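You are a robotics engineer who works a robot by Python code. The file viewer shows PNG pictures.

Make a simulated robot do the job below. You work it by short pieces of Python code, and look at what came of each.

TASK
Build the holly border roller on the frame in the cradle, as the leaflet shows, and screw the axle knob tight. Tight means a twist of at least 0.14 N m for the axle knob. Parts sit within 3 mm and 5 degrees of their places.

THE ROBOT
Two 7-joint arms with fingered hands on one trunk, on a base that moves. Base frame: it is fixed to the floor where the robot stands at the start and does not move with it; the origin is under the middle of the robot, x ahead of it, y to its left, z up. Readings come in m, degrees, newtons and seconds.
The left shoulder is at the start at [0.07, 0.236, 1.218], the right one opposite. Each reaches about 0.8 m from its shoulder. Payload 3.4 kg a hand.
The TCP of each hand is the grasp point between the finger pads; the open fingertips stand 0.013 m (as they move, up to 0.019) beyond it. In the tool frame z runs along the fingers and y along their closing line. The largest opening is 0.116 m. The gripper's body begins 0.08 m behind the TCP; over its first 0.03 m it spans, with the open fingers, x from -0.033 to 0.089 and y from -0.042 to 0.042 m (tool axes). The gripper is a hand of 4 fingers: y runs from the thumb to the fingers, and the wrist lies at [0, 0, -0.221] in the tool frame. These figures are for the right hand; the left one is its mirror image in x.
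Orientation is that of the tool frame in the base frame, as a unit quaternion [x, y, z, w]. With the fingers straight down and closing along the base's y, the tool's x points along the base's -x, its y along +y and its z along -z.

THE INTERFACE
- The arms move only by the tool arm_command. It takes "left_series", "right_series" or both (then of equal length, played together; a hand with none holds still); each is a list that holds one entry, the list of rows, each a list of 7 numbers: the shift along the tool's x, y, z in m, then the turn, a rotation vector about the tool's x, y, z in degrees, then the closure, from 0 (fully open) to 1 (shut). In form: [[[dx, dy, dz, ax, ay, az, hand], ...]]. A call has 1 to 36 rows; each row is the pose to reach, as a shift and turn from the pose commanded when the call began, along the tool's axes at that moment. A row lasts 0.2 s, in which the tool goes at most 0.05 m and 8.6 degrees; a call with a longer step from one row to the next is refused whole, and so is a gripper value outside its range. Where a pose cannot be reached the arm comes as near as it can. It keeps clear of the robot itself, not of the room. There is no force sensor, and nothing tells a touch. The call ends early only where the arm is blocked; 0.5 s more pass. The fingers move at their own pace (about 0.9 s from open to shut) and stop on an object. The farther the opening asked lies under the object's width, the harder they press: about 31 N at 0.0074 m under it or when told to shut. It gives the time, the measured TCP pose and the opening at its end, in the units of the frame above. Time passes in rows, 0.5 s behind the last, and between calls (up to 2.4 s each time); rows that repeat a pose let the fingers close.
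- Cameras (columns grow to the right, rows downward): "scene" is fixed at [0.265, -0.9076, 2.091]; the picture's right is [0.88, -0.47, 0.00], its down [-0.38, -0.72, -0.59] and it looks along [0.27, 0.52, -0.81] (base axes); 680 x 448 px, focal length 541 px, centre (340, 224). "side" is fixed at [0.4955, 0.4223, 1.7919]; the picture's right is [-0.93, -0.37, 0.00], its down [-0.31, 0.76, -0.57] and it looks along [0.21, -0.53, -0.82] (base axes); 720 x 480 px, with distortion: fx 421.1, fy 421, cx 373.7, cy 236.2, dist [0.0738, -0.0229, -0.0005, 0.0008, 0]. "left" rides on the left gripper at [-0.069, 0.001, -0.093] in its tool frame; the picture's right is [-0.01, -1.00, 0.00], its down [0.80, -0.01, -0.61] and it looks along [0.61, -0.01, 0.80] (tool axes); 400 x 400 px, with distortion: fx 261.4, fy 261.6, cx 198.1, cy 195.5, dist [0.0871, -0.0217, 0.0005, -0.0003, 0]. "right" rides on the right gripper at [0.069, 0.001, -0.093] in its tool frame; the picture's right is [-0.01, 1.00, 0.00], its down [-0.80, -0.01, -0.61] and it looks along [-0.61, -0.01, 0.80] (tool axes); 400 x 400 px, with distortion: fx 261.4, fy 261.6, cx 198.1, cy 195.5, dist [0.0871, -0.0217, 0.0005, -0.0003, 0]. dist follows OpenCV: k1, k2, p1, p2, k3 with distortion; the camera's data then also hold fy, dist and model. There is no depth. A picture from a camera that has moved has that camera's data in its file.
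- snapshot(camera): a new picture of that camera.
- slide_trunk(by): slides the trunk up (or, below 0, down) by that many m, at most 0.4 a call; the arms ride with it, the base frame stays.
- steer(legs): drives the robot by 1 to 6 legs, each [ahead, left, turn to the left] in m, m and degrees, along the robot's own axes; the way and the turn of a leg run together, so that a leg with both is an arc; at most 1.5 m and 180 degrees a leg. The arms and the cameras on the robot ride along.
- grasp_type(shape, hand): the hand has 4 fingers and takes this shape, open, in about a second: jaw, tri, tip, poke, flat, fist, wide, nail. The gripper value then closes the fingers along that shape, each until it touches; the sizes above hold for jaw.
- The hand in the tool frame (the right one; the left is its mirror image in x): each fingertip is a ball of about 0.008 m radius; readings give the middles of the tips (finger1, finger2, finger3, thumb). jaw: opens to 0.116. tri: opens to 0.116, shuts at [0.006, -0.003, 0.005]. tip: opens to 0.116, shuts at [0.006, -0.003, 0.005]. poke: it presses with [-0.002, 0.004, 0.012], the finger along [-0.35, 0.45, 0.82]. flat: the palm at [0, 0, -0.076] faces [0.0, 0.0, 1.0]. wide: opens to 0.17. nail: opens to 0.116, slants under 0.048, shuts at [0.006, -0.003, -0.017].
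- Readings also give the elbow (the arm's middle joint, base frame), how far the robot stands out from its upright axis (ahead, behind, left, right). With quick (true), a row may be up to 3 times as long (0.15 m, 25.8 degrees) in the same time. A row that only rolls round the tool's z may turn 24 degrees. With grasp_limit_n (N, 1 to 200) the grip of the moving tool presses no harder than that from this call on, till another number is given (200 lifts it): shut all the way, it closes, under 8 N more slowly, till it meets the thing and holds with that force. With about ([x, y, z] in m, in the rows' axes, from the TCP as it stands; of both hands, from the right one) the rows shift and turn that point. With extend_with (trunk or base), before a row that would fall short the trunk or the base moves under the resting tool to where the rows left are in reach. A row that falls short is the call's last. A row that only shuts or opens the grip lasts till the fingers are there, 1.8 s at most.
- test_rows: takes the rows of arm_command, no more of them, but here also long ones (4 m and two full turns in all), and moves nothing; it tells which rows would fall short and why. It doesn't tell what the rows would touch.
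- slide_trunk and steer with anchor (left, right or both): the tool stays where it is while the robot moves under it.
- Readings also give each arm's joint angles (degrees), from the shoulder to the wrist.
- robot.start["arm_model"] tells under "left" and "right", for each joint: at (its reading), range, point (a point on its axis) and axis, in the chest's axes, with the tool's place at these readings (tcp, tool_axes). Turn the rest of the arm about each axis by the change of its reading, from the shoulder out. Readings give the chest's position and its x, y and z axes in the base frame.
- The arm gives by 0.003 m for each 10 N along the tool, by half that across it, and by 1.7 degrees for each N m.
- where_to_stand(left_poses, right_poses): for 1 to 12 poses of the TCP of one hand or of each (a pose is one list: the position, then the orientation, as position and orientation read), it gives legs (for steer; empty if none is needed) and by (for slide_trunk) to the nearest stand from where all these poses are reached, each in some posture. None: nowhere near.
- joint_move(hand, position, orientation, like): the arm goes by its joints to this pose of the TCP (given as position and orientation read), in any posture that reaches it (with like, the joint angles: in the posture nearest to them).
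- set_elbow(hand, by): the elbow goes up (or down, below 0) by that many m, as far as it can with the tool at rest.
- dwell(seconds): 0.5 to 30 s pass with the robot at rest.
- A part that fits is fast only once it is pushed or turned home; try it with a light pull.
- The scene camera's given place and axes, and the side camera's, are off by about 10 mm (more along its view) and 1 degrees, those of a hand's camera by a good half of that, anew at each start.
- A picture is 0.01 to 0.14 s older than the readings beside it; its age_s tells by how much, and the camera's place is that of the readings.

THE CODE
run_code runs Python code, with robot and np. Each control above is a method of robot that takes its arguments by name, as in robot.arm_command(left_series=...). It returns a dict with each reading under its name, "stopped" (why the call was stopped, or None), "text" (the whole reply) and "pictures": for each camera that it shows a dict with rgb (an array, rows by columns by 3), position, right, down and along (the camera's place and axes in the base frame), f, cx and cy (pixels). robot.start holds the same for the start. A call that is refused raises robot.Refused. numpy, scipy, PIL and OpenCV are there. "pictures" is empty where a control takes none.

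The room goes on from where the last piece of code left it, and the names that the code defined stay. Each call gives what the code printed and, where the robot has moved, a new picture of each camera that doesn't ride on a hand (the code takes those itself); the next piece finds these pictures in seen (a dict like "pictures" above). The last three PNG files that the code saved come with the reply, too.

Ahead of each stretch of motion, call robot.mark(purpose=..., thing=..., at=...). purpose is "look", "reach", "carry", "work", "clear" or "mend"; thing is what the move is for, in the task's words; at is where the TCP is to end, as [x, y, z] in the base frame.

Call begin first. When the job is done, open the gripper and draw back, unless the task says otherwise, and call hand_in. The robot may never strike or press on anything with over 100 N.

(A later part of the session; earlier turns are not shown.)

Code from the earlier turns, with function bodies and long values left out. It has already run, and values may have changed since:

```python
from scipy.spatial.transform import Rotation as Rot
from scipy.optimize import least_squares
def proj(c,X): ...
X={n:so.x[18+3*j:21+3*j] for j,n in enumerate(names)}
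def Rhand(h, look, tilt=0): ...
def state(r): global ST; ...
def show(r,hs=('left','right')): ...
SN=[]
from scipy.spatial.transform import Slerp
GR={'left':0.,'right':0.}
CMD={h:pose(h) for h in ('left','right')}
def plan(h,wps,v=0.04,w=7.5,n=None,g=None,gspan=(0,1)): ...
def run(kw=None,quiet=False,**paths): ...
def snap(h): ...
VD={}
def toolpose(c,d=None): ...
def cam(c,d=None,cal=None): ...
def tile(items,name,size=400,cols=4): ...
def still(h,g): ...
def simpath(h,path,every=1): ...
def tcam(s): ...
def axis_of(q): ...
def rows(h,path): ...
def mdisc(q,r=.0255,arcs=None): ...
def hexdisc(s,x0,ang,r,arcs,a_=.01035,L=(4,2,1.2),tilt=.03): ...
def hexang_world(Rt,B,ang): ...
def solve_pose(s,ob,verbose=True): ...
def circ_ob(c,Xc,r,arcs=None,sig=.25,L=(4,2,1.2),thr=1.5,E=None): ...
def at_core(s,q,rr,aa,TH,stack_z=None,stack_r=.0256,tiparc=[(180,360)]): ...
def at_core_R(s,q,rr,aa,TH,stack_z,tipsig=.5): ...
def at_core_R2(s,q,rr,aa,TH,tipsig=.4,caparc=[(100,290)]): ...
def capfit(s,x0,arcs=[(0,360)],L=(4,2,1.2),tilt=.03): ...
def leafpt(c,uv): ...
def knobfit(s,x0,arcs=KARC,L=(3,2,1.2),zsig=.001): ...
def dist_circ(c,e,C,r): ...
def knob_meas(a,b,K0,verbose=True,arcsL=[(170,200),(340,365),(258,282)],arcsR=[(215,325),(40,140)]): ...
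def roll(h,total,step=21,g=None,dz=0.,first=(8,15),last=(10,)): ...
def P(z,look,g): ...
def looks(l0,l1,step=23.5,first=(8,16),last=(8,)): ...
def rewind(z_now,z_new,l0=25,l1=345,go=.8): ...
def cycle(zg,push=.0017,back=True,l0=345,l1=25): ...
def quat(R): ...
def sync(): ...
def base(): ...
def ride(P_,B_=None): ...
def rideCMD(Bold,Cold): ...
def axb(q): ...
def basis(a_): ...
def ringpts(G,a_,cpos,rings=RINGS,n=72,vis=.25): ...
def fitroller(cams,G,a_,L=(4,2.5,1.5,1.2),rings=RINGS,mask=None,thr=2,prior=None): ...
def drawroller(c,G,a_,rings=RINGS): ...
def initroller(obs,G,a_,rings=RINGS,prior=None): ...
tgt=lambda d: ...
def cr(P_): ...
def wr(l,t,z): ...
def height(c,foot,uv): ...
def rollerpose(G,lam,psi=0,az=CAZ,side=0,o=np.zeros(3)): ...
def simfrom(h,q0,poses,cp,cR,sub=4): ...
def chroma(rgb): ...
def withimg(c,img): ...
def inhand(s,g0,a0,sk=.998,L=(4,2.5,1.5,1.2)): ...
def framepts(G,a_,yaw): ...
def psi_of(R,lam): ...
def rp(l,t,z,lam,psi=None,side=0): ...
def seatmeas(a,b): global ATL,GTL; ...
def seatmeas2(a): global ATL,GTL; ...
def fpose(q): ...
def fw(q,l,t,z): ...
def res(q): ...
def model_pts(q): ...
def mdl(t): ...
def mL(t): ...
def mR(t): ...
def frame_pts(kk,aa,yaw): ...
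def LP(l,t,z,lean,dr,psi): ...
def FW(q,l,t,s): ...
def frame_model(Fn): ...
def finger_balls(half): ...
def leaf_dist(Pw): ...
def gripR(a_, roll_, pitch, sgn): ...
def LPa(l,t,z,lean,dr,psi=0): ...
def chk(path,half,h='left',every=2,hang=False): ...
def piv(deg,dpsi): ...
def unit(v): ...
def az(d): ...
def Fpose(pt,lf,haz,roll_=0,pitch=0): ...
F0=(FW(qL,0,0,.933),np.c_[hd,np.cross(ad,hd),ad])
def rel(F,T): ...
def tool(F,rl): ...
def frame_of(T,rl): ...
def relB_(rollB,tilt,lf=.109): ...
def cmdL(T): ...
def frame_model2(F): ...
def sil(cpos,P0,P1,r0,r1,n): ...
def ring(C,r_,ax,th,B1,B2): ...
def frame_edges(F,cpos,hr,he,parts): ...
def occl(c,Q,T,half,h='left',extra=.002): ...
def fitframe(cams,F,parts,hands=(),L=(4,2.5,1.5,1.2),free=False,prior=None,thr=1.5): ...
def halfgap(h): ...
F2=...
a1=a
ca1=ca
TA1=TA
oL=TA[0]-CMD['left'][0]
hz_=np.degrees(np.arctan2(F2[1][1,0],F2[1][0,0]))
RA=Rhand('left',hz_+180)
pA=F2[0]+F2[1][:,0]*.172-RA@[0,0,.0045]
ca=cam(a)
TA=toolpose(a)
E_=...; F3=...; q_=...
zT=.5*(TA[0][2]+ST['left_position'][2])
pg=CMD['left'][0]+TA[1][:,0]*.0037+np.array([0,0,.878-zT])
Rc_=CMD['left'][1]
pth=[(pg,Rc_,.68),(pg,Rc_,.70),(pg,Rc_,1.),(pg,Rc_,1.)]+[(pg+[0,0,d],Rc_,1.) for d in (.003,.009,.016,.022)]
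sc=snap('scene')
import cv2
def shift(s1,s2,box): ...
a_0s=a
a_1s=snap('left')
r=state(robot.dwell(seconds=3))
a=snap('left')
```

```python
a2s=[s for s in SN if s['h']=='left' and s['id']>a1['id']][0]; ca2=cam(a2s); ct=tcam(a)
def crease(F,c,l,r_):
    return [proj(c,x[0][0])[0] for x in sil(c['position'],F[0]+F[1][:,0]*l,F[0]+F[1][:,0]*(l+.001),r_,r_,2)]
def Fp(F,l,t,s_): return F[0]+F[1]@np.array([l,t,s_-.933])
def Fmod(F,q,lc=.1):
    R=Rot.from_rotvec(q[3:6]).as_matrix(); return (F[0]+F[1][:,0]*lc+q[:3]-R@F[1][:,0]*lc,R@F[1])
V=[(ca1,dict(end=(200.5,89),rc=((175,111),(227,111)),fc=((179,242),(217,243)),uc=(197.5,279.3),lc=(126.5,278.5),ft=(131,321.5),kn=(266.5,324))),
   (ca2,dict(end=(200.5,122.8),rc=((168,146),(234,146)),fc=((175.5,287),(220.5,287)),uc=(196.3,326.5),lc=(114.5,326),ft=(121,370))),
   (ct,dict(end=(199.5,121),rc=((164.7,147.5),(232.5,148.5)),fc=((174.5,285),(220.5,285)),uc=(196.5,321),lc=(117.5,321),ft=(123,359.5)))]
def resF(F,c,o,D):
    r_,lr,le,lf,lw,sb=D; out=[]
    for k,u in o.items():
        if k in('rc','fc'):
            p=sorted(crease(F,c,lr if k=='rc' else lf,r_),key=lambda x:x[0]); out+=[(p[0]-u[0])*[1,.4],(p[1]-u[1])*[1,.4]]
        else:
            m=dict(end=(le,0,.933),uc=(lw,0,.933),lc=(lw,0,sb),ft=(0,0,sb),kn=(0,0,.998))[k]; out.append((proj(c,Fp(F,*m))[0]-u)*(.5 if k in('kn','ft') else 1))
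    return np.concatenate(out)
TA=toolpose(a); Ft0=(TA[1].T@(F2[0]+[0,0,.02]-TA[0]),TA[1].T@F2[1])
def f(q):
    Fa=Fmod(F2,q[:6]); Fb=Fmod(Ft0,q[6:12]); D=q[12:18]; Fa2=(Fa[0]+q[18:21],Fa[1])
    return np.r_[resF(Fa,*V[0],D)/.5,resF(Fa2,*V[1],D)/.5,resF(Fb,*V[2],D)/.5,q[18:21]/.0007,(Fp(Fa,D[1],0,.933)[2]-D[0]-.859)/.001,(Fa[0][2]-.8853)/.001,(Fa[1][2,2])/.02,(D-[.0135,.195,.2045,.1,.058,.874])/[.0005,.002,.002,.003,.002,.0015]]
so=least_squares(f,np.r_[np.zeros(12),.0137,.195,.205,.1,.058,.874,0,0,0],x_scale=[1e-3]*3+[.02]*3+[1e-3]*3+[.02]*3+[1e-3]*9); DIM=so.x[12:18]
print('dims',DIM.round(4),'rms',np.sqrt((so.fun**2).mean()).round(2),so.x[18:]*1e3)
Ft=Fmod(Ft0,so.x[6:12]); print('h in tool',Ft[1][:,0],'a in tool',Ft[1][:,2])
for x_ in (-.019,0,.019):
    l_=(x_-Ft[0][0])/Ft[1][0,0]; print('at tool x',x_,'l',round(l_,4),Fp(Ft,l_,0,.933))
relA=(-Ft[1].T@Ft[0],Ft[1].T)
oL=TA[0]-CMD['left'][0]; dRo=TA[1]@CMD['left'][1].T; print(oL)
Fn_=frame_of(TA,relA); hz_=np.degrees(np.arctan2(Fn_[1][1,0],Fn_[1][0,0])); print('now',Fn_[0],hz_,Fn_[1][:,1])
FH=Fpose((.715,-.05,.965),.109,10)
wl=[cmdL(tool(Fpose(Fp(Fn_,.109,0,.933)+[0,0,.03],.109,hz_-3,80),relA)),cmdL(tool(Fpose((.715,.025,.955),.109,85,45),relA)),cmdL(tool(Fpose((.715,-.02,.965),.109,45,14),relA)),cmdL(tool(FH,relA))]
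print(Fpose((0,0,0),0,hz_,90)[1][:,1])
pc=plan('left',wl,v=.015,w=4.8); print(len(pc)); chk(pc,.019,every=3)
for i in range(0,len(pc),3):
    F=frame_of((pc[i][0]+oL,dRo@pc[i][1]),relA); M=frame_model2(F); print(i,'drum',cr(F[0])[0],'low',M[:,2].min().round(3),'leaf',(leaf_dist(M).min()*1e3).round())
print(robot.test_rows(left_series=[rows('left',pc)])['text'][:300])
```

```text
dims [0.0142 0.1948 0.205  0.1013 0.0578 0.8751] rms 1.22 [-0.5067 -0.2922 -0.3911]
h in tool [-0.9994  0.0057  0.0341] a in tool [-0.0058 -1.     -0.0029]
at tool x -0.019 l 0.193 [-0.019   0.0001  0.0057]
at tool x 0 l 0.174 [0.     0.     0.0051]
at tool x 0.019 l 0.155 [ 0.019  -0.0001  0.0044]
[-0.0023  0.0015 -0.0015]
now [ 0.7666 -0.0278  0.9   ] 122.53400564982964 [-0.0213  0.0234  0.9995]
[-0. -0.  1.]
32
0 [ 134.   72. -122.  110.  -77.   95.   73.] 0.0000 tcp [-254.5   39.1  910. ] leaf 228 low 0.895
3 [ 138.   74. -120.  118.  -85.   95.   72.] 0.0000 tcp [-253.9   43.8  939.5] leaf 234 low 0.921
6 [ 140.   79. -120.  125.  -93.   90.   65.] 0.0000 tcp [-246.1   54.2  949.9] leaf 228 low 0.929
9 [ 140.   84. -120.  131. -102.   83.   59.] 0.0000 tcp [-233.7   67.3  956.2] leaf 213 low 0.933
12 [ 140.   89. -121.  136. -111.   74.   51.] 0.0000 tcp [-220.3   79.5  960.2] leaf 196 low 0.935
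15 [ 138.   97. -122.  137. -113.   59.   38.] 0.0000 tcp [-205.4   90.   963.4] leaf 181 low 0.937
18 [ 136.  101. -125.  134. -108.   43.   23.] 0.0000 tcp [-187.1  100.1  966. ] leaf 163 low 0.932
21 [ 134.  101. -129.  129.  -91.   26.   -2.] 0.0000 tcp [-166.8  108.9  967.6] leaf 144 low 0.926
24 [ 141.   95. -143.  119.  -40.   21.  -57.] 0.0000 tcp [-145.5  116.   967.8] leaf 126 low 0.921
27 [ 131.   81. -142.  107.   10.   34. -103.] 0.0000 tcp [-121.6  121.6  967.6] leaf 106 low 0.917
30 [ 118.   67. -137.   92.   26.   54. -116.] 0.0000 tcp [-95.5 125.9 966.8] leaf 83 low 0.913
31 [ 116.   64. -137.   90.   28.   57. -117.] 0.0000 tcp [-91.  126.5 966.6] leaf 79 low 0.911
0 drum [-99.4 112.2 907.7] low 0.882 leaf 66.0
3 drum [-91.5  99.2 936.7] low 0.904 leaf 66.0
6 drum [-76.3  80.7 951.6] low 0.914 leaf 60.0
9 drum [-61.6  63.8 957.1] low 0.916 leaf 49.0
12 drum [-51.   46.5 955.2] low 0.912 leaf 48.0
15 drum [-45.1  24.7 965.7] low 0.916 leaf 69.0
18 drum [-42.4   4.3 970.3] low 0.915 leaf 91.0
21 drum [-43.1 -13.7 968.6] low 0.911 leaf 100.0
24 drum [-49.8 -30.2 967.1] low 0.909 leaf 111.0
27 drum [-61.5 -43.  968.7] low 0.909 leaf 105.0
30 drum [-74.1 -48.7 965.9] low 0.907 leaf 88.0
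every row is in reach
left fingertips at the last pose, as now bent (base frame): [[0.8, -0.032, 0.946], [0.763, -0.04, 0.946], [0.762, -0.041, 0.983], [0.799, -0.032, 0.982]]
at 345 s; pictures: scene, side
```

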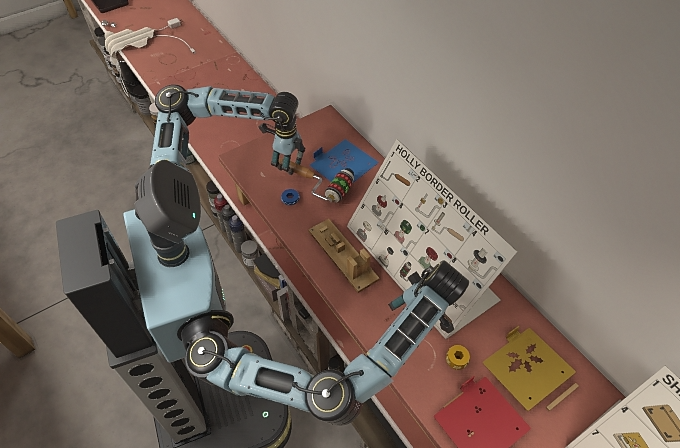

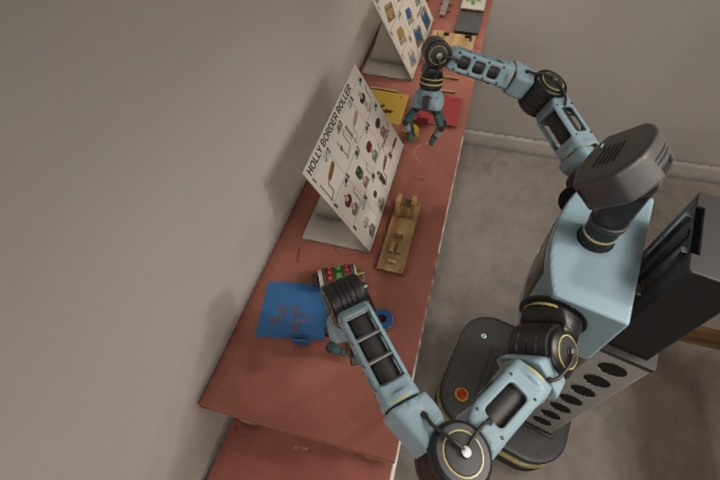

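```python
wl=[cmdL(tool(Fpose(Fp(Fn_,.109,0,.933)+[-.003,0,.03],.109,hz_-5,82),relA)),cmdL(tool(Fpose((.705,.02,.95),.109,80,62),relA)),cmdL(tool(Fpose((.71,-.025,.962),.109,36,36),relA)),cmdL(tool(FH,relA))]
pc=plan('left',wl,v=.015,w=4.6); print(len(pc)); chk(pc,.019,every=3)
for i in range(0,len(pc),3):
    F=frame_of((pc[i][0]+oL,dRo@pc[i][1]),relA); M=frame_model2(F); print(i,'drum',cr(F[0])[0],'low',M[:,2].min().round(3),'top',M[:,2].max().round(3),'leaf',(leaf_dist(M).min()*1e3).round())
relB=relB_(22,7); TB=tool(FH,relB)
Rs_=Slerp([0,1],Rot.from_matrix([CMD['right'][1],TB[1]]))
pr_=plan('right',[(wr(.23,-.005,1.04),Rs_(.3).as_matrix()),(wr(.09,.01,1.06),Rs_(.7).as_matrix())],n=16,g=.6)
pr_=still('right',GR['right'])*(len(pc)-len(pr_))+pr_
simpath('right',pr_[-16:],every=5)
tr=robot.test_rows(left_series=[rows('left',pc)],right_series=[rows('right',pr_)])['text'][:300]; print(tr)
assert tr.startswith('every row') and len(pc)<=36
robot.mark(purpose='mend',thing='roller (stand it upright for the right hand)',at=[float(v) for v in tool(FH,relA)[0]])
r=run(left=pc,right=pr_)
print(r['left_fingertips'])
a=snap('left'); b=snap('right')
tile([(a,(200,200),200,[]),(b,(200,200),200,[])],'c.png',950)
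```

```text
33
0 [ 133.   72. -122.  110.  -77.   95.   72.] 0.0000 tcp [-254.9   39.   910.2] leaf 229 low 0.895
3 [ 137.   73. -120.  115.  -82.   96.   67.] 0.0000 tcp [-254.6   42.8  939.2] leaf 236 low 0.922
6 [ 139.   75. -119.  119.  -86.   91.   57.] 0.0000 tcp [-243.    53.7  948.2] leaf 223 low 0.929
9 [ 139.   77. -120.  121.  -89.   85.   47.] 0.0000 tcp [-225.7   67.8  953.4] leaf 200 low 0.932
12 [ 139.   80. -120.  123.  -91.   77.   35.] 0.0000 tcp [-208.8   80.   957.6] leaf 182 low 0.935
15 [ 138.   83. -121.  122.  -88.   66.   22.] 0.0000 tcp [-189.5   91.9  961.6] leaf 162 low 0.938
18 [ 137.   84. -122.  120.  -82.   56.    5.] 0.0000 tcp [-168.4  103.2  964.8] leaf 141 low 0.940
21 [ 134.   83. -123.  115.  -69.   46.  -16.] 0.0000 tcp [-148.2  112.2  966.4] leaf 123 low 0.940
24 [ 128.   82. -124.  110.  -47.   39.  -43.] 0.0000 tcp [-130.6  118.   966.5] leaf 108 low 0.933
27 [ 118.   79. -122.  104.  -17.   38.  -75.] 0.0000 tcp [-114.   122.7  966.5] leaf 96 low 0.924
30 [ 107.   73. -119.   95.    8.   48. -101.] 0.0000 tcp [-98.4 125.7 966.6] leaf 87 low 0.915
32 [ 103.   69. -118.   90.   17.   54. -110.] 0.0000 tcp [-91.  126.5 966.6] leaf 79 low 0.911
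0 drum [-99.3 110.7 907.9] low 0.882 top 0.934 leaf 66.0
3 drum [-89.3  88.8 935.2] low 0.905 top 0.967 leaf 68.0
6 drum [-71.2  63.8 946.8] low 0.913 top 0.983 leaf 56.0
9 drum [-55.3  41.3 950.5] low 0.914 top 0.991 leaf 43.0
12 drum [-47.1  18.6 954.5] low 0.915 top 1.001 leaf 52.0
15 drum [-43.3  -1.6 963.3] low 0.922 top 1.015 leaf 77.0
18 drum [-44.2 -18.8 966.6] low 0.923 top 1.024 leaf 100.0
21 drum [-51.2 -33.2 964. ] low 0.917 top 1.025 leaf 114.0
24 drum [-57.2 -41.  966.9] low 0.913 top 1.032 leaf 108.0
27 drum [-63.4 -45.3 969.8] low 0.911 top 1.037 leaf 102.0
30 drum [-71.7 -48.  967.8] low 0.908 top 1.034 leaf 91.0
0 [107.  48. -86.  73. -64. 103.  17.] 0.0 elbow [ 0.43  -0.621  1.096] wrist [ 0.708 -0.548  1.198]
5 [111.  41. -82.  80. -61. 101.  11.] 0.0 elbow [ 0.446 -0.598  1.118] wrist [ 0.687 -0.459  1.244]
10 [113.  31. -81.  79. -61.  97.  -1.] 0.0 elbow [ 0.47  -0.558  1.135] wrist [ 0.68  -0.377  1.261]
15 [114.  21. -81.  76. -61.  93. -15.] 0.0 elbow [ 0.488 -0.515  1.146] wrist [ 0.676 -0.307  1.266]
every row is in reach
left fingertips at the last pose, as now bent (base frame): [[0.8, -0.032, 0.946], [0.763, -0.04, 0.946], [0.762, -0.041, 0.983], [0.799, -0.032, 0.982]]
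right fingertips at the last pose, as now bent (base frame): [[0.693, -0.259, 1.046], [0.657, -0.246, 1.048], [0.676, -0.194
left rows 33 err mm [-0.4  4.6 -1.8] deg [ 0.24 -0.39  0.6 ]
right rows 33 err mm [-0.2 -1.5  2.4] deg [ 0.44 -0.03 -0.17]
t 353.6 stopped None base [0.2139, -0.1754, -6.6] chest [0.2164, -0.1743, 1.0328]
left [0.7799, -0.0307, 0.9648] [-0.072, 0.704, -0.702, 0.079] 0.0225 [97.5, 71.0, -110.6, 90.9, 12.5, 53.3, -107.7] elbow [0.4515, 0.2856, 1.0374]
right [0.684, -0.2293, 1.0624] [0.968, -0.165, -0.011, -0.187] 0.0463 [110.9, 20.9, -75.6, 76.2, -64.6, 95.8, -13.1] elbow [0.491, -0.5176, 1.1327]
[[-0.0193, 0.0165, 0.004], [0.0199, 0.0191, 0.0043], [0.019, -0.0175, 0.0033], [-0.0181, -0.019, 0.0037]]
at 354 s; pictures: scene, side, c.png
```

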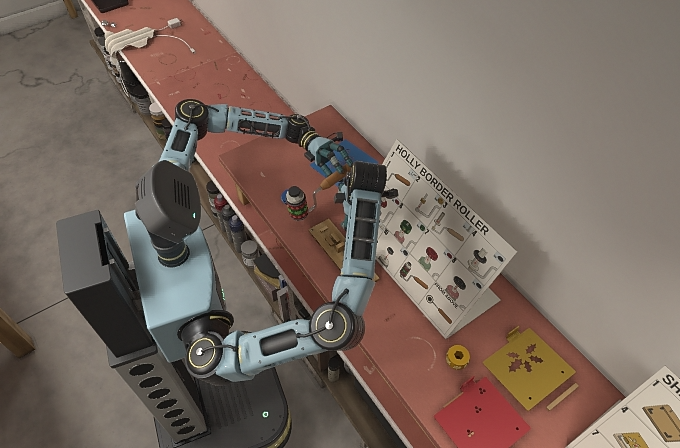

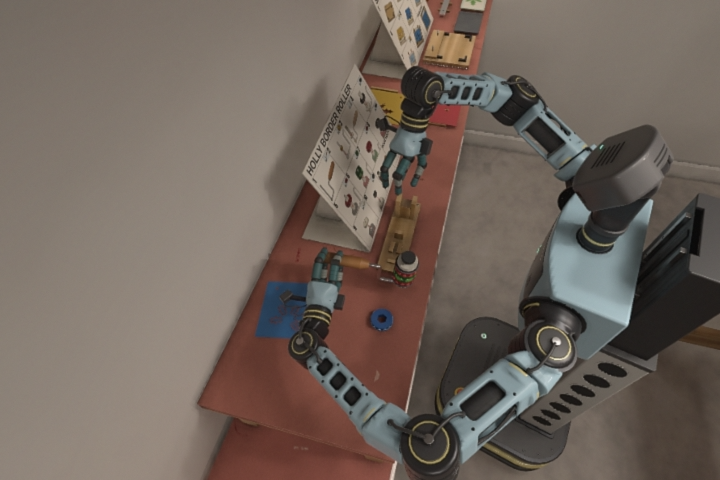

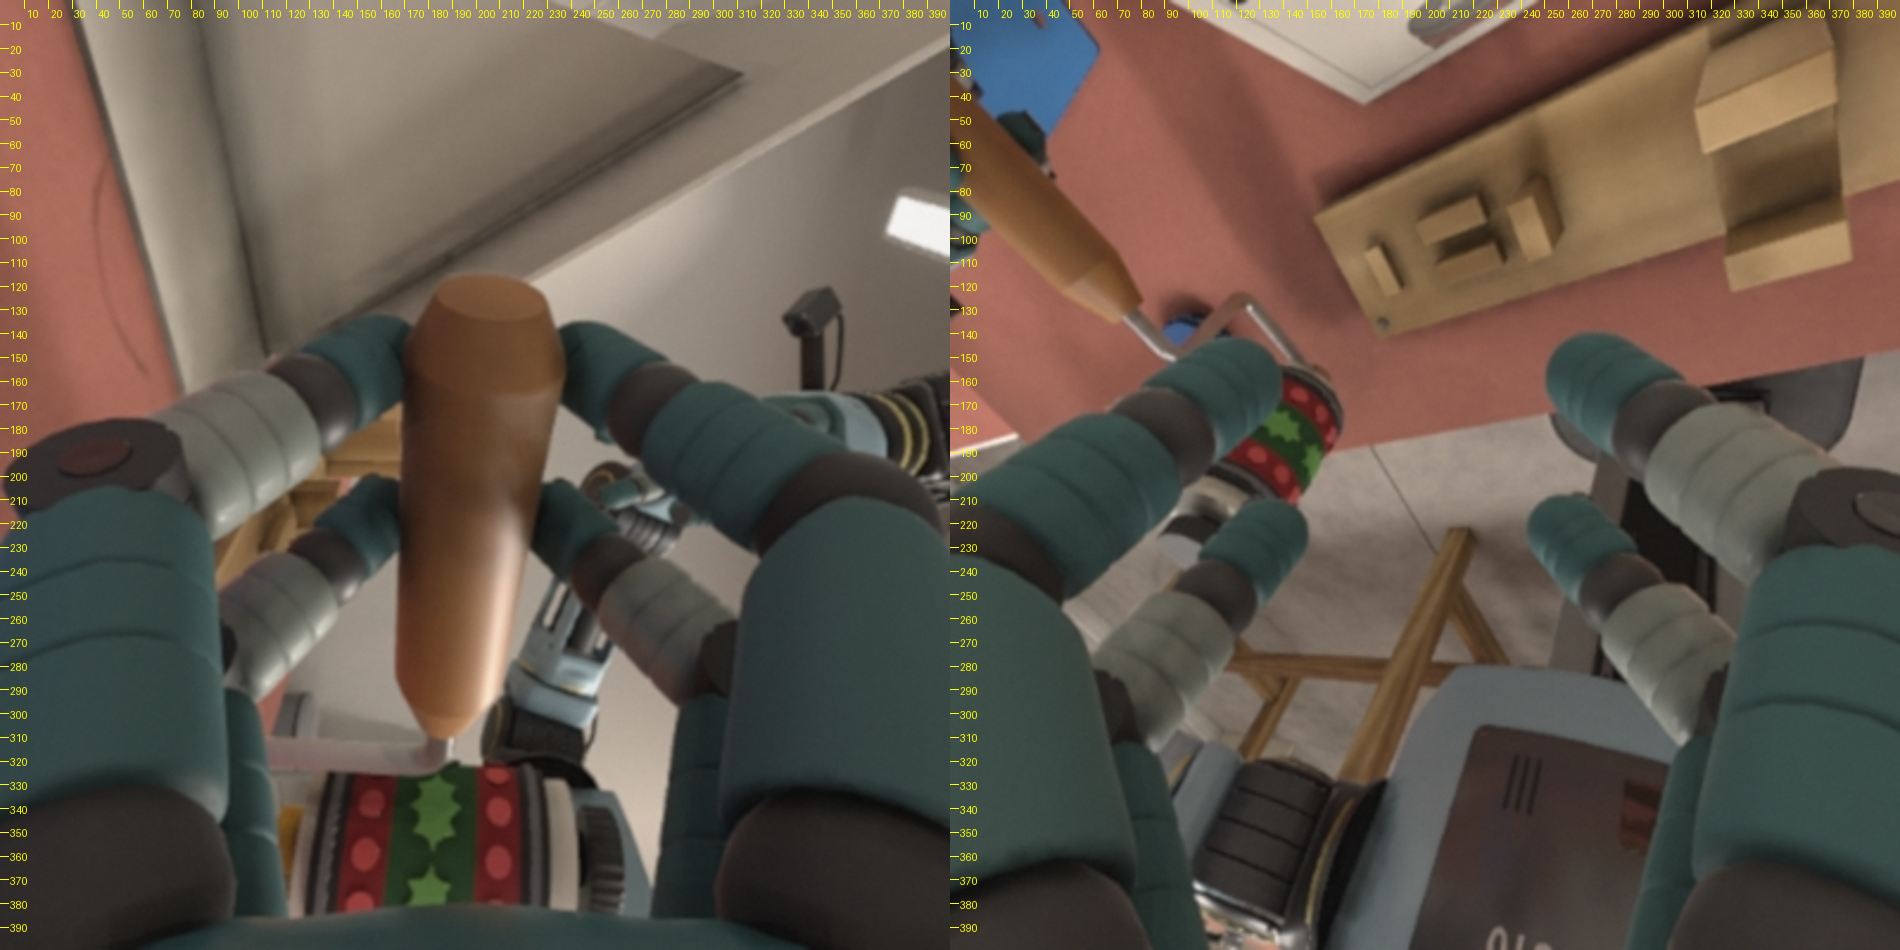

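```python
HR,HE=.014,.205; DIM=np.array([.014,.1948,.205,.1013,.0578,.875])
VD[a['id']]=np.zeros(6); ca=cam(a); TA=toolpose(a)
VD[b['id']]=np.zeros(6); cb=cam(b)
print('s1 in right',proj(cb,X['s1']).round(1),'lf1',proj(cb,X['lf1']).round(1))
Fg=frame_of(TA,relA)
oA=dict(end=(206.3,125),rc=((171,151),(238,153)),fc=((166,282),(212,285)),uc=(183.5,320.5))
oB=dict(uc=(93.5,151),lc=(122.5,124.5))
def f(q):
    F=Fmod(Fg,q[:6]); cb_=cam(b,np.r_[q[6:9],0,0,0])
    return np.r_[resF(F,ca,oA,DIM)/.6,resF(F,cb_,oB,DIM)/.7,(proj(cb_,Fp(F,.081,0,.933))[0]-(72.5,129.5))/1.5,(proj(ca,Fp(F,0,0,.934))[0][0]-181.5)/1.,q[6:9]/.0015,q[:3]/.004,q[3:6]/.08]
so=least_squares(f,np.zeros(9),x_scale=[1e-3]*3+[.02]*3+[1e-3]*3); FHm=Fmod(Fg,so.x[:6]); print(so.fun.round(1),so.x[6:]*1e3)
print('h',FHm[1][:,0],'a',FHm[1][:,2],'pt .109',Fp(FHm,.109,0,.933))
Ft=(TA[1].T@(FHm[0]-TA[0]),TA[1].T@FHm[1])
for x_ in (-.019,.019):
    l_=(x_-Ft[0][0])/Ft[1][0,0]; print('at tool x',x_,'l',round(l_,4),Fp(Ft,l_,0,.933))
relB=relB_(22,6,.1095); TB=tool(FHm,relB)
TBn=toolpose(b); oR=TBn[0]-CMD['right'][0]; oR=np.array([0,.002,.001]); 
def cmdR(T): return (T[0]-oR,T[1])
Rs_=Slerp([0,1],Rot.from_matrix([CMD['right'][1],TB[1]]))
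pr_=plan('right',[cmdR((TB[0]-TB[1][:,2]*.09+[0,-.03,0],Rs_(.8).as_matrix())),cmdR((TB[0]-TB[1][:,2]*.04,TB[1]))],g=.58,v=.03)
simpath('right',pr_,every=3)
HA=finger_balls(.018); WA=TA[0]+HA[:,:3]@TA[1].T; M=frame_model2(FHm)
for p_,R_,g_ in pr_+[(*cmdR(TB),.58)]:
    HB=finger_balls(.032)*[-1,1,1,1]; WB=p_+oR+HB[:,:3]@R_.T
    print(round((np.linalg.norm(WA[:,None]-WB[None],axis=2)-HA[:,3:4]-HB[:,3][None]).min()*1e3),round((np.linalg.norm(M[:,None]-WB[None],axis=2)-HB[:,3][None]).min()*1e3),round((leaf_dist(WB)-HB[:,3]).min()*1e3),end=' | ')
print(robot.test_rows(right_series=[rows('right',pr_+[(*cmdR(TB),.58)])])['text'][:500])
tile([(a,(200,200),200,proj(ca,M)),(b,(130,150),120,proj(cb,M))],'c.png',800)
```

```text
s1 in right [[182.6 134.9]] lf1 [[174.5  41.3]]
[ 1.1 -0.2 -1.1 -2.7 -0.5  1.1  0.7  1.1 -1.8  2.5  2.2 -0.5  0.7  0.9 -1.3 -2.2  2.7  2.8  0.3 -1.7 -1.2 -1.   0.   0.2 -1.4  0.1 -1.   0.3] [-2.5401 -1.8033 -1.5569]
h [0.9756 0.2026 0.0849] a [-0.0846 -0.0102  0.9964] pt .109 [ 0.7172 -0.0472  0.9596]
at tool x -0.019 l 0.1931 [-0.019  -0.002   0.0028]
at tool x 0.019 l 0.155 [0.019  0.0009 0.0024]
0 [111.  18. -76.  74. -65.  95. -16.] 0.0 elbow [ 0.497 -0.501  1.136] wrist [ 0.678 -0.293  1.266]
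3 [112.   5. -79.  63. -67.  89. -32.] 0.0 elbow [ 0.508 -0.441  1.141] wrist [ 0.686 -0.221  1.254]
6 [110.  -4. -83.  58. -69.  82. -41.] 0.0 elbow [ 0.514 -0.397  1.128] wrist [ 0.69  -0.163  1.213]
7 [109.  -5. -84.  58. -69.  80. -42.] 0.0 elbow [ 0.515 -0.392  1.124] wrist [ 0.69  -0.154  1.201]
159 117 111 | 133 100 105 | 111 85 96 | 91 74 85 | 73 66 75 | 51 60 66 | 29 39 60 | 20 30 57 | 11 13 43 | every row is in reach
right fingertips at the last pose, as now bent (base frame): [[0.744, -0.074, 0.953], [0.707, -0.08, 0.945], [0.694, -0.024, 0.968], [0.73, -0.018, 0.976]]
at 354 s; pictures: scene, side, c.png
```

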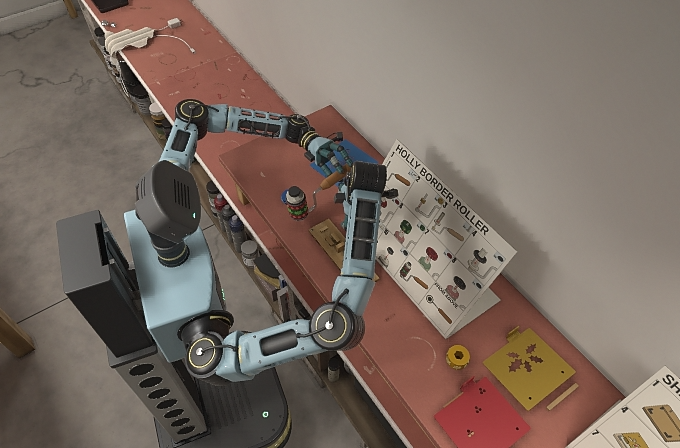

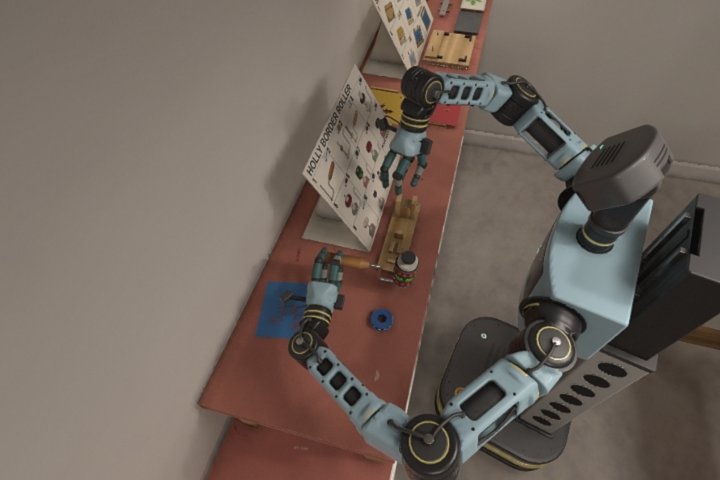

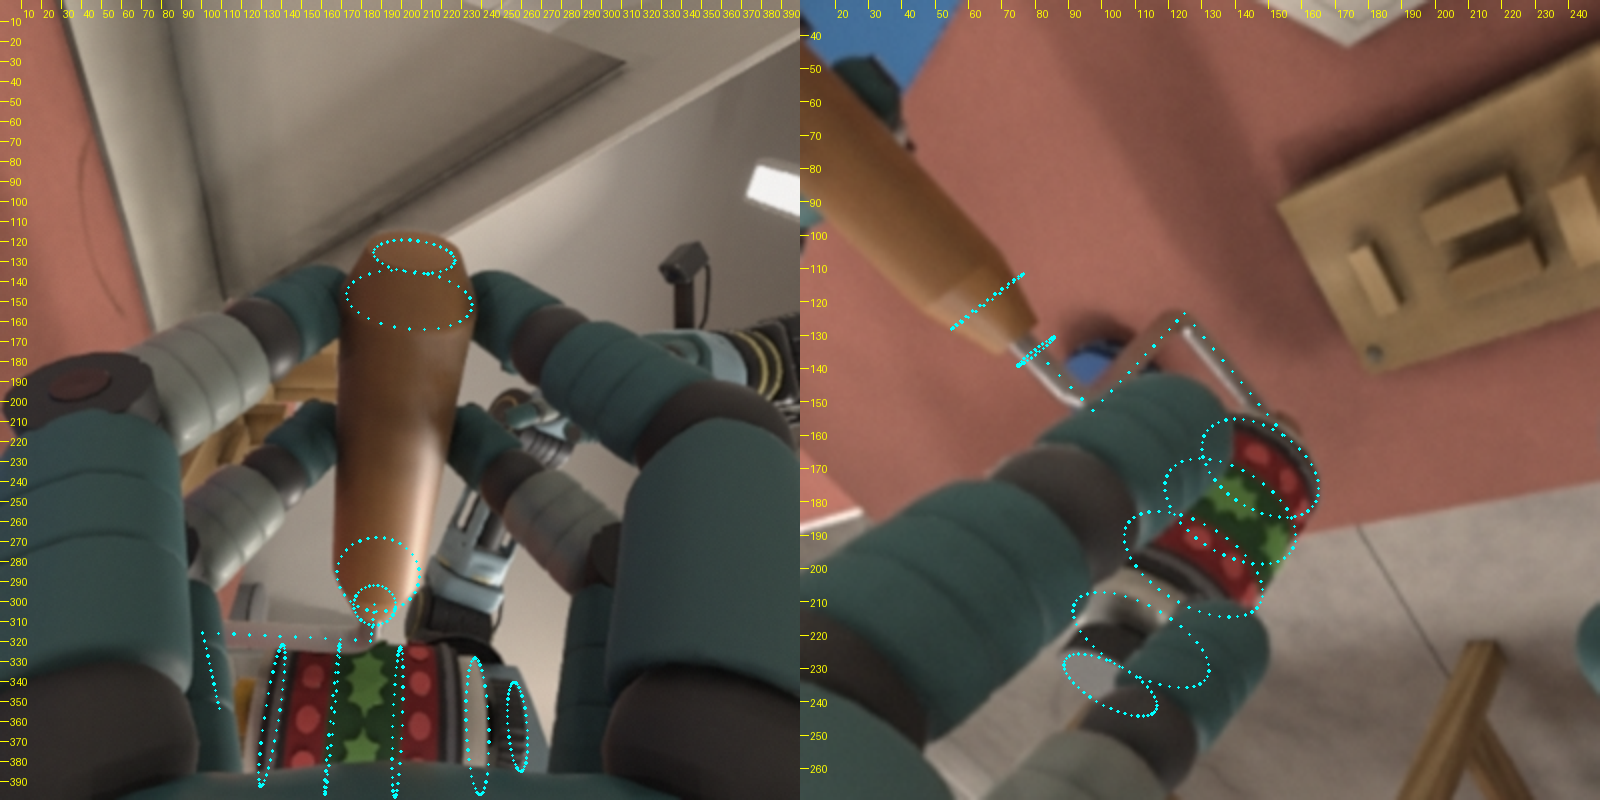

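```python
relB=relB_(22,6,.110); TB=tool(FHm,relB)
robot.mark(purpose='mend',thing='roller (take the handle with the right hand)',at=[float(v) for v in TB[0]])
pr_=plan('right',[cmdR((TB[0]-TB[1][:,2]*.09+[0,-.03,0],Rs_(.8).as_matrix())),cmdR((TB[0]-TB[1][:,2]*.036,TB[1]))],g=.6,v=.03)
r=run(right=pr_,kw=dict(grasp_limit_n=200)); show(r,['left']); print(r['left_fingertips'])
a=snap('left'); b=snap('right')
VD[a['id']]=np.zeros(6); ca=cam(a); TA=toolpose(a); VD[b['id']]=np.zeros(6); cb=cam(b); TBn=toolpose(b)
tile([(a,(200,200),200,[]),(b,(200,200),200,proj(cb,frame_model2(FHm)))],'c.png',950)
```

```text
right rows 8 err mm [1.3 0.8 1.1] deg [ 0.4   0.01 -0.21]
t 355.6 stopped None base [0.2139, -0.1754, -6.6] chest [0.2177, -0.1742, 1.033]
right [0.7153, -0.0642, 0.9967] [0.972, 0.096, 0.074, -0.199] 0.0463 [105.8, -5.8, -78.7, 57.8, -75.3, 82.6, -40.9] elbow [0.5194, -0.3943, 1.1139]
t 355.6 stopped None base [0.2139, -0.1754, -6.6] chest [0.2177, -0.1742, 1.033]
left [0.7799, -0.0308, 0.9648] [-0.073, 0.704, -0.702, 0.079] 0.0227 [97.5, 70.9, -110.6, 91.0, 12.5, 53.1, -107.6] elbow [0.452, 0.284, 1.0386]
[[-0.0193, 0.0165, 0.004], [0.0199, 0.0191, 0.0043], [0.019, -0.0175, 0.0033], [-0.0181, -0.019, 0.0037]]
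at 356 s; pictures: scene, side, c.png
```

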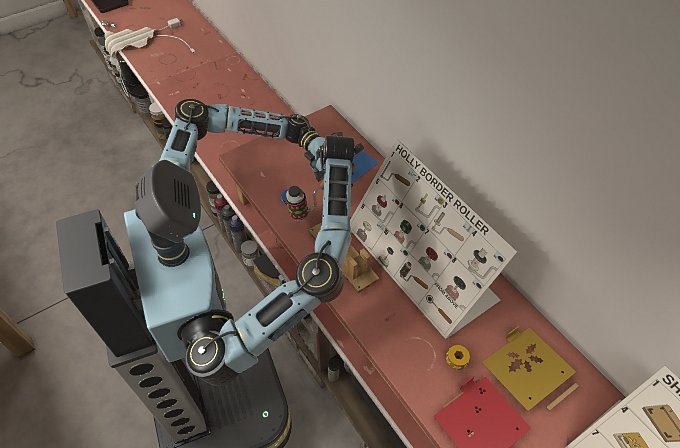

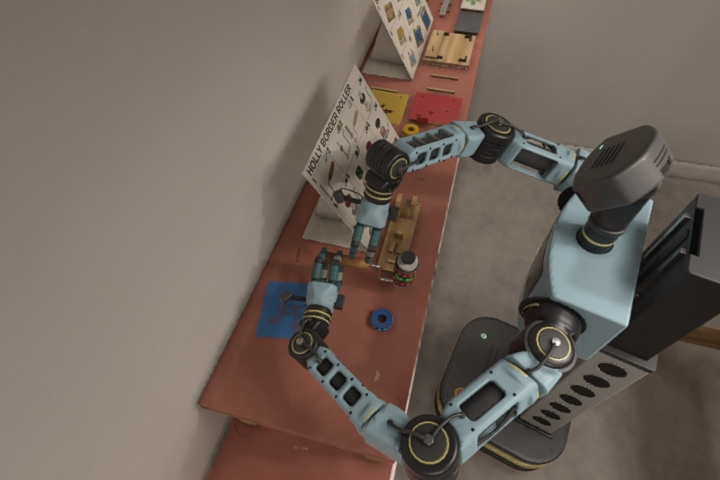

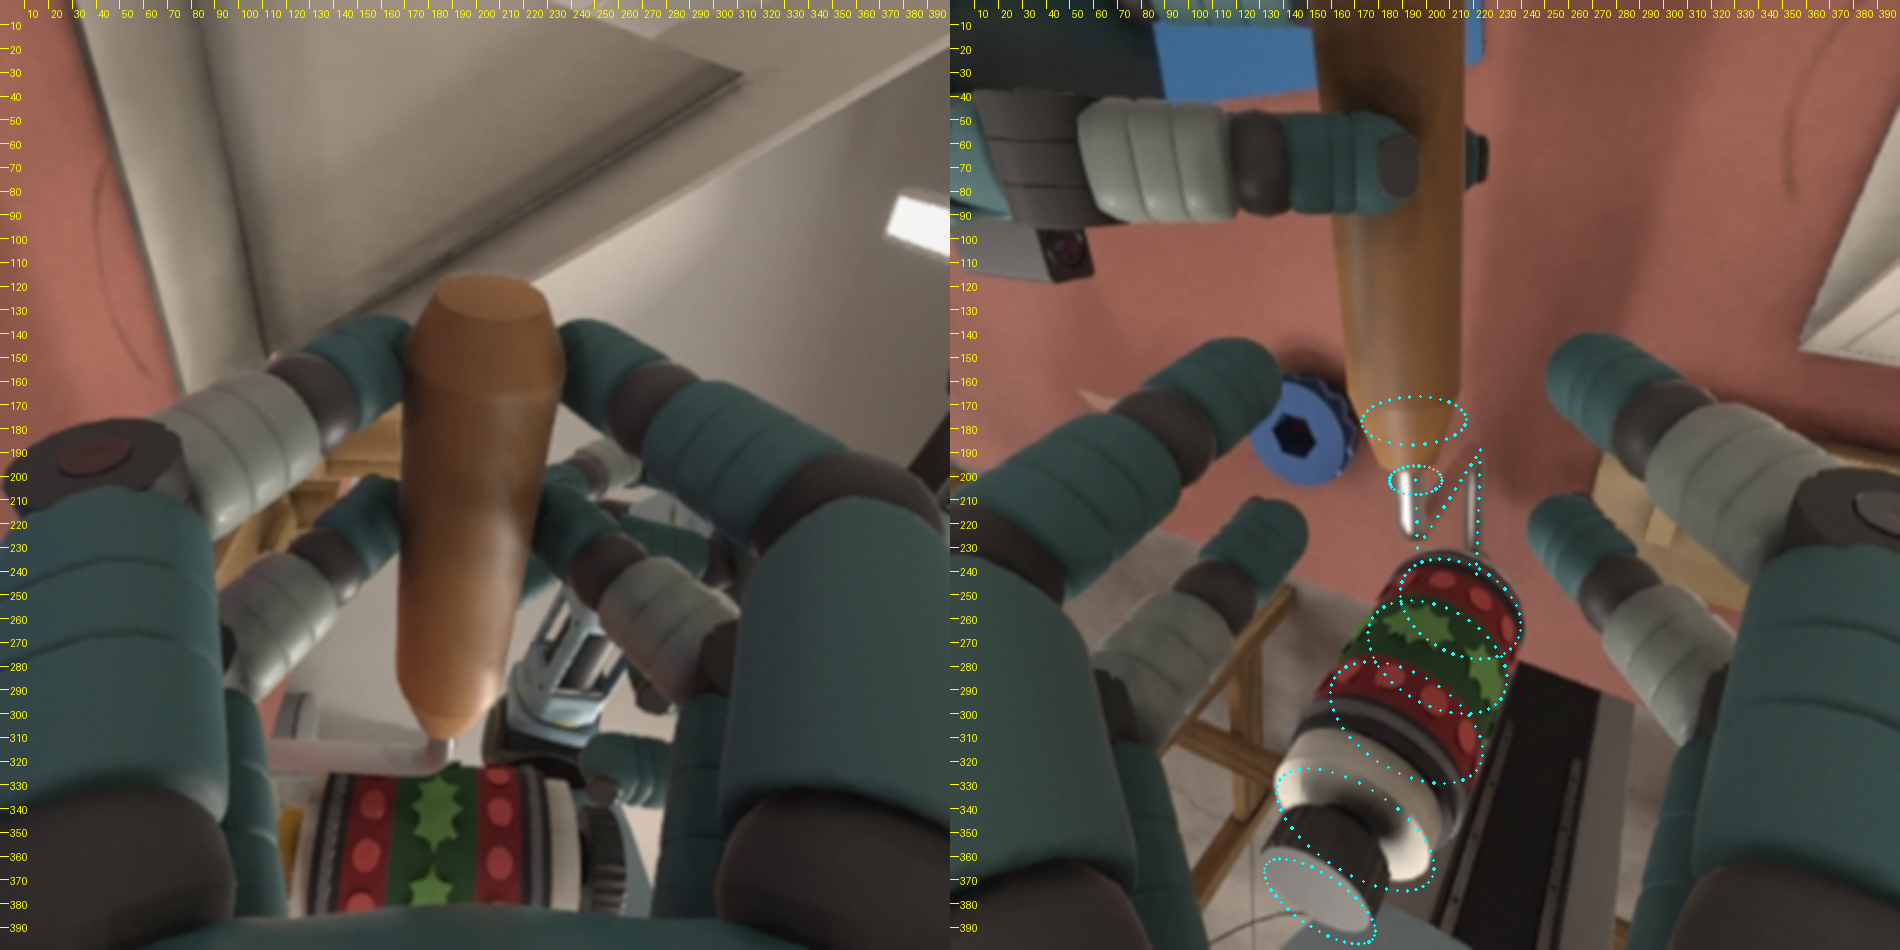

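```python
def frame_edges(F,cpos,hr,he,parts):
    Fn=lambda l,t,s_:F[0]+F[1]@np.array([l,t,s_-.933]); E=[]
    if 'h' in parts: E+=sil(cpos,Fn(.107,0,.933),Fn(he-.014,0,.933),hr,hr,40)
    if 't' in parts: E+=sil(cpos,Fn(.088,0,.933),Fn(.101,0,.933),.008+(hr-.008)*.16,.008+(hr-.008)*.84,6)
    if 'w' in parts: E+=sil(cpos,Fn(.058,0,.881),Fn(.058,0,.927),.003,.003,14)+sil(cpos,Fn(.012,0,.875),Fn(.052,0,.875),.003,.003,12)+sil(cpos,Fn(.063,0,.933),Fn(.080,0,.933),.003,.003,5)
    th0=np.arctan2((cpos-F[0])@F[1][:,1],(cpos-F[0])@F[1][:,0]); th=th0+np.linspace(-1.05,1.05,22)
    if 'd' in parts:
        E+=sil(cpos,Fn(0,0,.9735),Fn(0,0,.980),.0232,.0232,5)+sil(cpos,Fn(0,0,.907),Fn(0,0,.960),.0259,.0259,16)+sil(cpos,Fn(0,0,.989),Fn(0,0,.997),.015,.015,5)
        for s_,r_ in ((.9722,.0232),(.9478,.0256),(.9207,.0256)): E.append(ring(Fn(0,0,s_),r_,None,th,F[1][:,0],F[1][:,1]))
    if 'k' in parts: E.append(ring(Fn(0,0,.9983),.0149,None,np.linspace(0,6.2,40),F[1][:,0],F[1][:,1]))
    return np.vstack([e[0] for e in E]),np.vstack([e[1] for e in E])
def frame_model2(F):
    Fn=lambda l,t,s_:F[0]+F[1]@np.array([l,t,s_-.933])
    o=[Fn(l,0,.875) for l in np.linspace(0,.058,12)]+[Fn(.058,0,z) for z in np.linspace(.875,.933,12)]+[Fn(l,0,.933) for l in np.linspace(.058,.085,6)]
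    for l,r_ in ((.085,.008),(.104,.014),(.195,.014),(.205,.009)): o+=[Fn(l,r_*np.cos(t),.933+r_*np.sin(t)) for t in np.linspace(0,6.28,30)]
    for z,r_ in ((.9985,.0152),(.9813,.0232),(.9478,.0256),(.9207,.0256),(.896,.024)): o+=[Fn(r_*np.cos(t),r_*np.sin(t),z) for t in np.linspace(0,6.28,40)]
    return np.array(o)
DIM=np.array([.014,.1948,.205,.104,.0578,.875])
oB=dict(fc=((167.5,167),(216.5,166)),uc=(194,226),kn=(155,374))
def f(q):
    F=Fmod(FHm,q); u=crease(F,cb,.17,.014); u=sorted(u,key=lambda x:x[0])
    return np.r_[resF(F,cb,oB,DIM)/.6,(u[0][0]-(152.5+(u[0][1]-10)*15/157))/.7,(u[1][0]-217.2)/.7,(proj(cb,Fp(F,.02,0,.875))[0][0]-219.5)/1,q[:3]/.003,q[3:6]/.03]
so=least_squares(f,np.zeros(6),x_scale=[1e-3]*3+[.02]*3); FB=Fmod(FHm,so.x); print(so.x[:3]*1e3,so.fun.round(1))
FB,E_,q_=fitframe([cb],FB,['htdk'],hands=[(TBn,halfgap('right'),'right'),(TA,.018,'left')],L=(2.5,1.5,1.2))
def intool(F,T,lab=''):
    Ft=(T[1].T@(F[0]-T[0]),T[1].T@F[1])
    for x_ in (-.019,.019):
        l_=(x_-Ft[0][0])/Ft[1][0,0]; print(lab,'at tool x',x_,'l',round(l_,4),Fp(Ft,l_,0,.933))
    print(lab,'a in tool',Ft[1][:,2]); return Ft
intool(FB,TBn,'B'); intool(FB,TA,'A'); print('vs earlier',(Fp(FB,.11,0,.933)-Fp(FHm,.11,0,.933))*1e3)
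tile([(b,(195,200),200,E_[0]),(b,(195,200),200,proj(cb,frame_model2(FB)))],'c.png',950)
```

```text
[ 1.2885  2.5846 -1.121 ] [ 0.4 -0.6 -1.2 -1.2  0.6  1.1 -0.1 -0.5 -0.5  0.8 -0.1  0.4  0.9 -0.4  0.4 -0.   0.3]
frame fit: shift [-0.3  0.5 -0.5] turn [-0.73  0.46  0.32] r 0.0139 end 0.205 rms 0.2 [185] sd [0.25 0.16 0.33] [0.13 0.3  0.11]
B at tool x -0.019 l 0.0911 [-0.019  -0.0029  0.0413]
B at tool x 0.019 l 0.1294 [ 0.019  -0.0034  0.0458]
B a in tool [ 0.1056 -0.3783 -0.9196]
A at tool x -0.019 l 0.1914 [-0.019   0.0005 -0.0014]
A at tool x 0.019 l 0.1533 [ 0.019   0.0031 -0.0013]
A a in tool [ 0.0681 -0.9976 -0.0074]
vs earlier [ 0.9445  3.2553 -1.7078]
at 356 s; pictures: c.png
```

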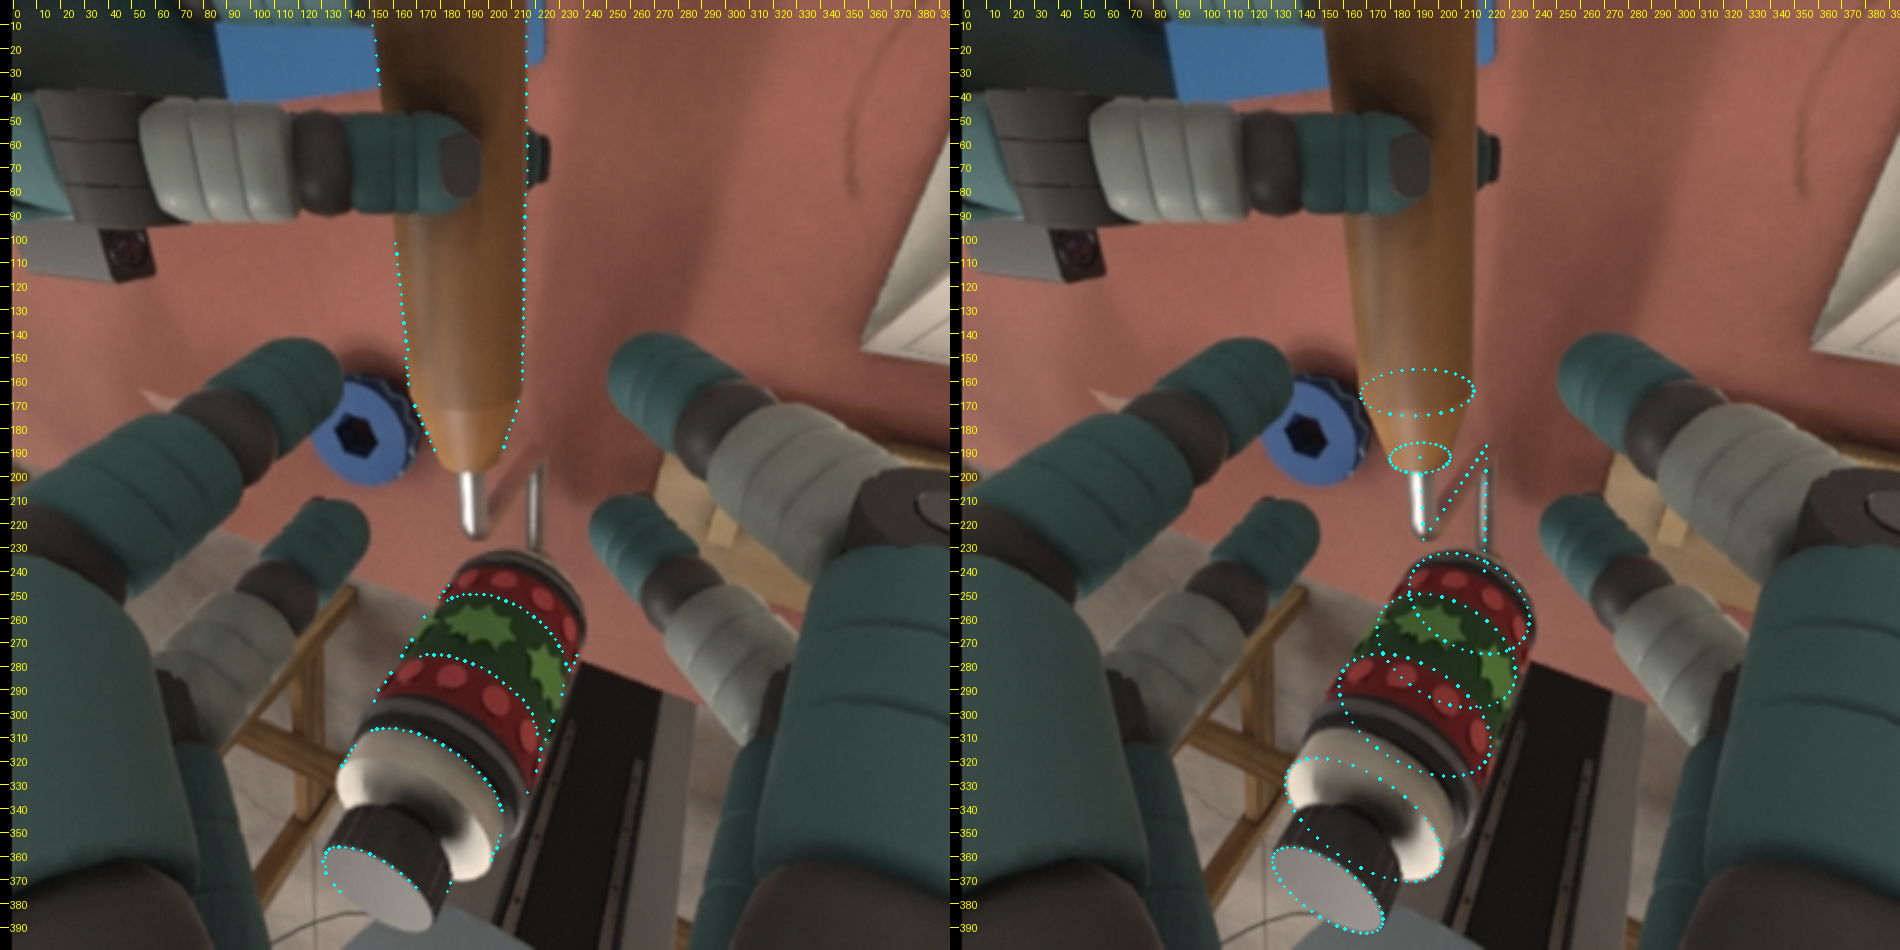

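```python
d_=TBn[1]@np.array([0,-.0031,.0393]); p0_=CMD['right'][0]
r=run(right=plan('right',[(p0_+TBn[1]@np.array([0,-.0029,.018]),None),(p0_+d_,None)],v=.011,g=.64))
a=snap('left'); b=snap('right'); TBp=TBn
VD[a['id']]=np.zeros(6); ca=cam(a); TA=toolpose(a); VD[b['id']]=np.zeros(6); cb=cam(b); TBn=toolpose(b)
FB2,E_,q_=fitframe([cb],FB,['htdw'],hands=[(TBn,halfgap('right'),'right'),(TA,.018,'left')],L=(4,2.5,1.5,1.2))
intool(FB2,TBn,'B'); print(r['right_fingertips'])
tile([(a,(200,200),200,[]),(b,(200,200),200,np.vstack([proj(cb,frame_model2(FB2))]))],'c.png',950)
```

```text
right rows 5 err mm [1.5 0.5 1.9] deg [ 0.4   0.01 -0.21]
t 357.1 stopped None base [0.2139, -0.1754, -6.6] chest [0.2177, -0.1741, 1.033]
right [0.719, -0.0459, 0.9629] [0.972, 0.096, 0.074, -0.199] 0.0419 [102.8, -8.4, -80.9, 56.8, -77.1, 79.0, -40.7] elbow [0.5195, -0.3788, 1.0966]
frame fit: shift [2.3 0.6 2.4] turn [-0.01  0.41  0.06] r 0.0138 end 0.205 rms 0.21 [153] sd [0.47 0.18 0.4 ] [0.14 0.32 0.14]
B at tool x -0.019 l 0.0881 [-0.019   0.0002  0.0015]
B at tool x 0.019 l 0.1264 [ 0.019  -0.0003  0.0064]
B a in tool [ 0.1126 -0.3775 -0.9191]
[[0.0189, 0.0275, 0.0038], [-0.0193, 0.0274, 0.0038], [-0.0188, -0.028, 0.0043], [0.0186, -0.0287, 0.0048]]
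at 357 s; pictures: scene, side, c.png
```

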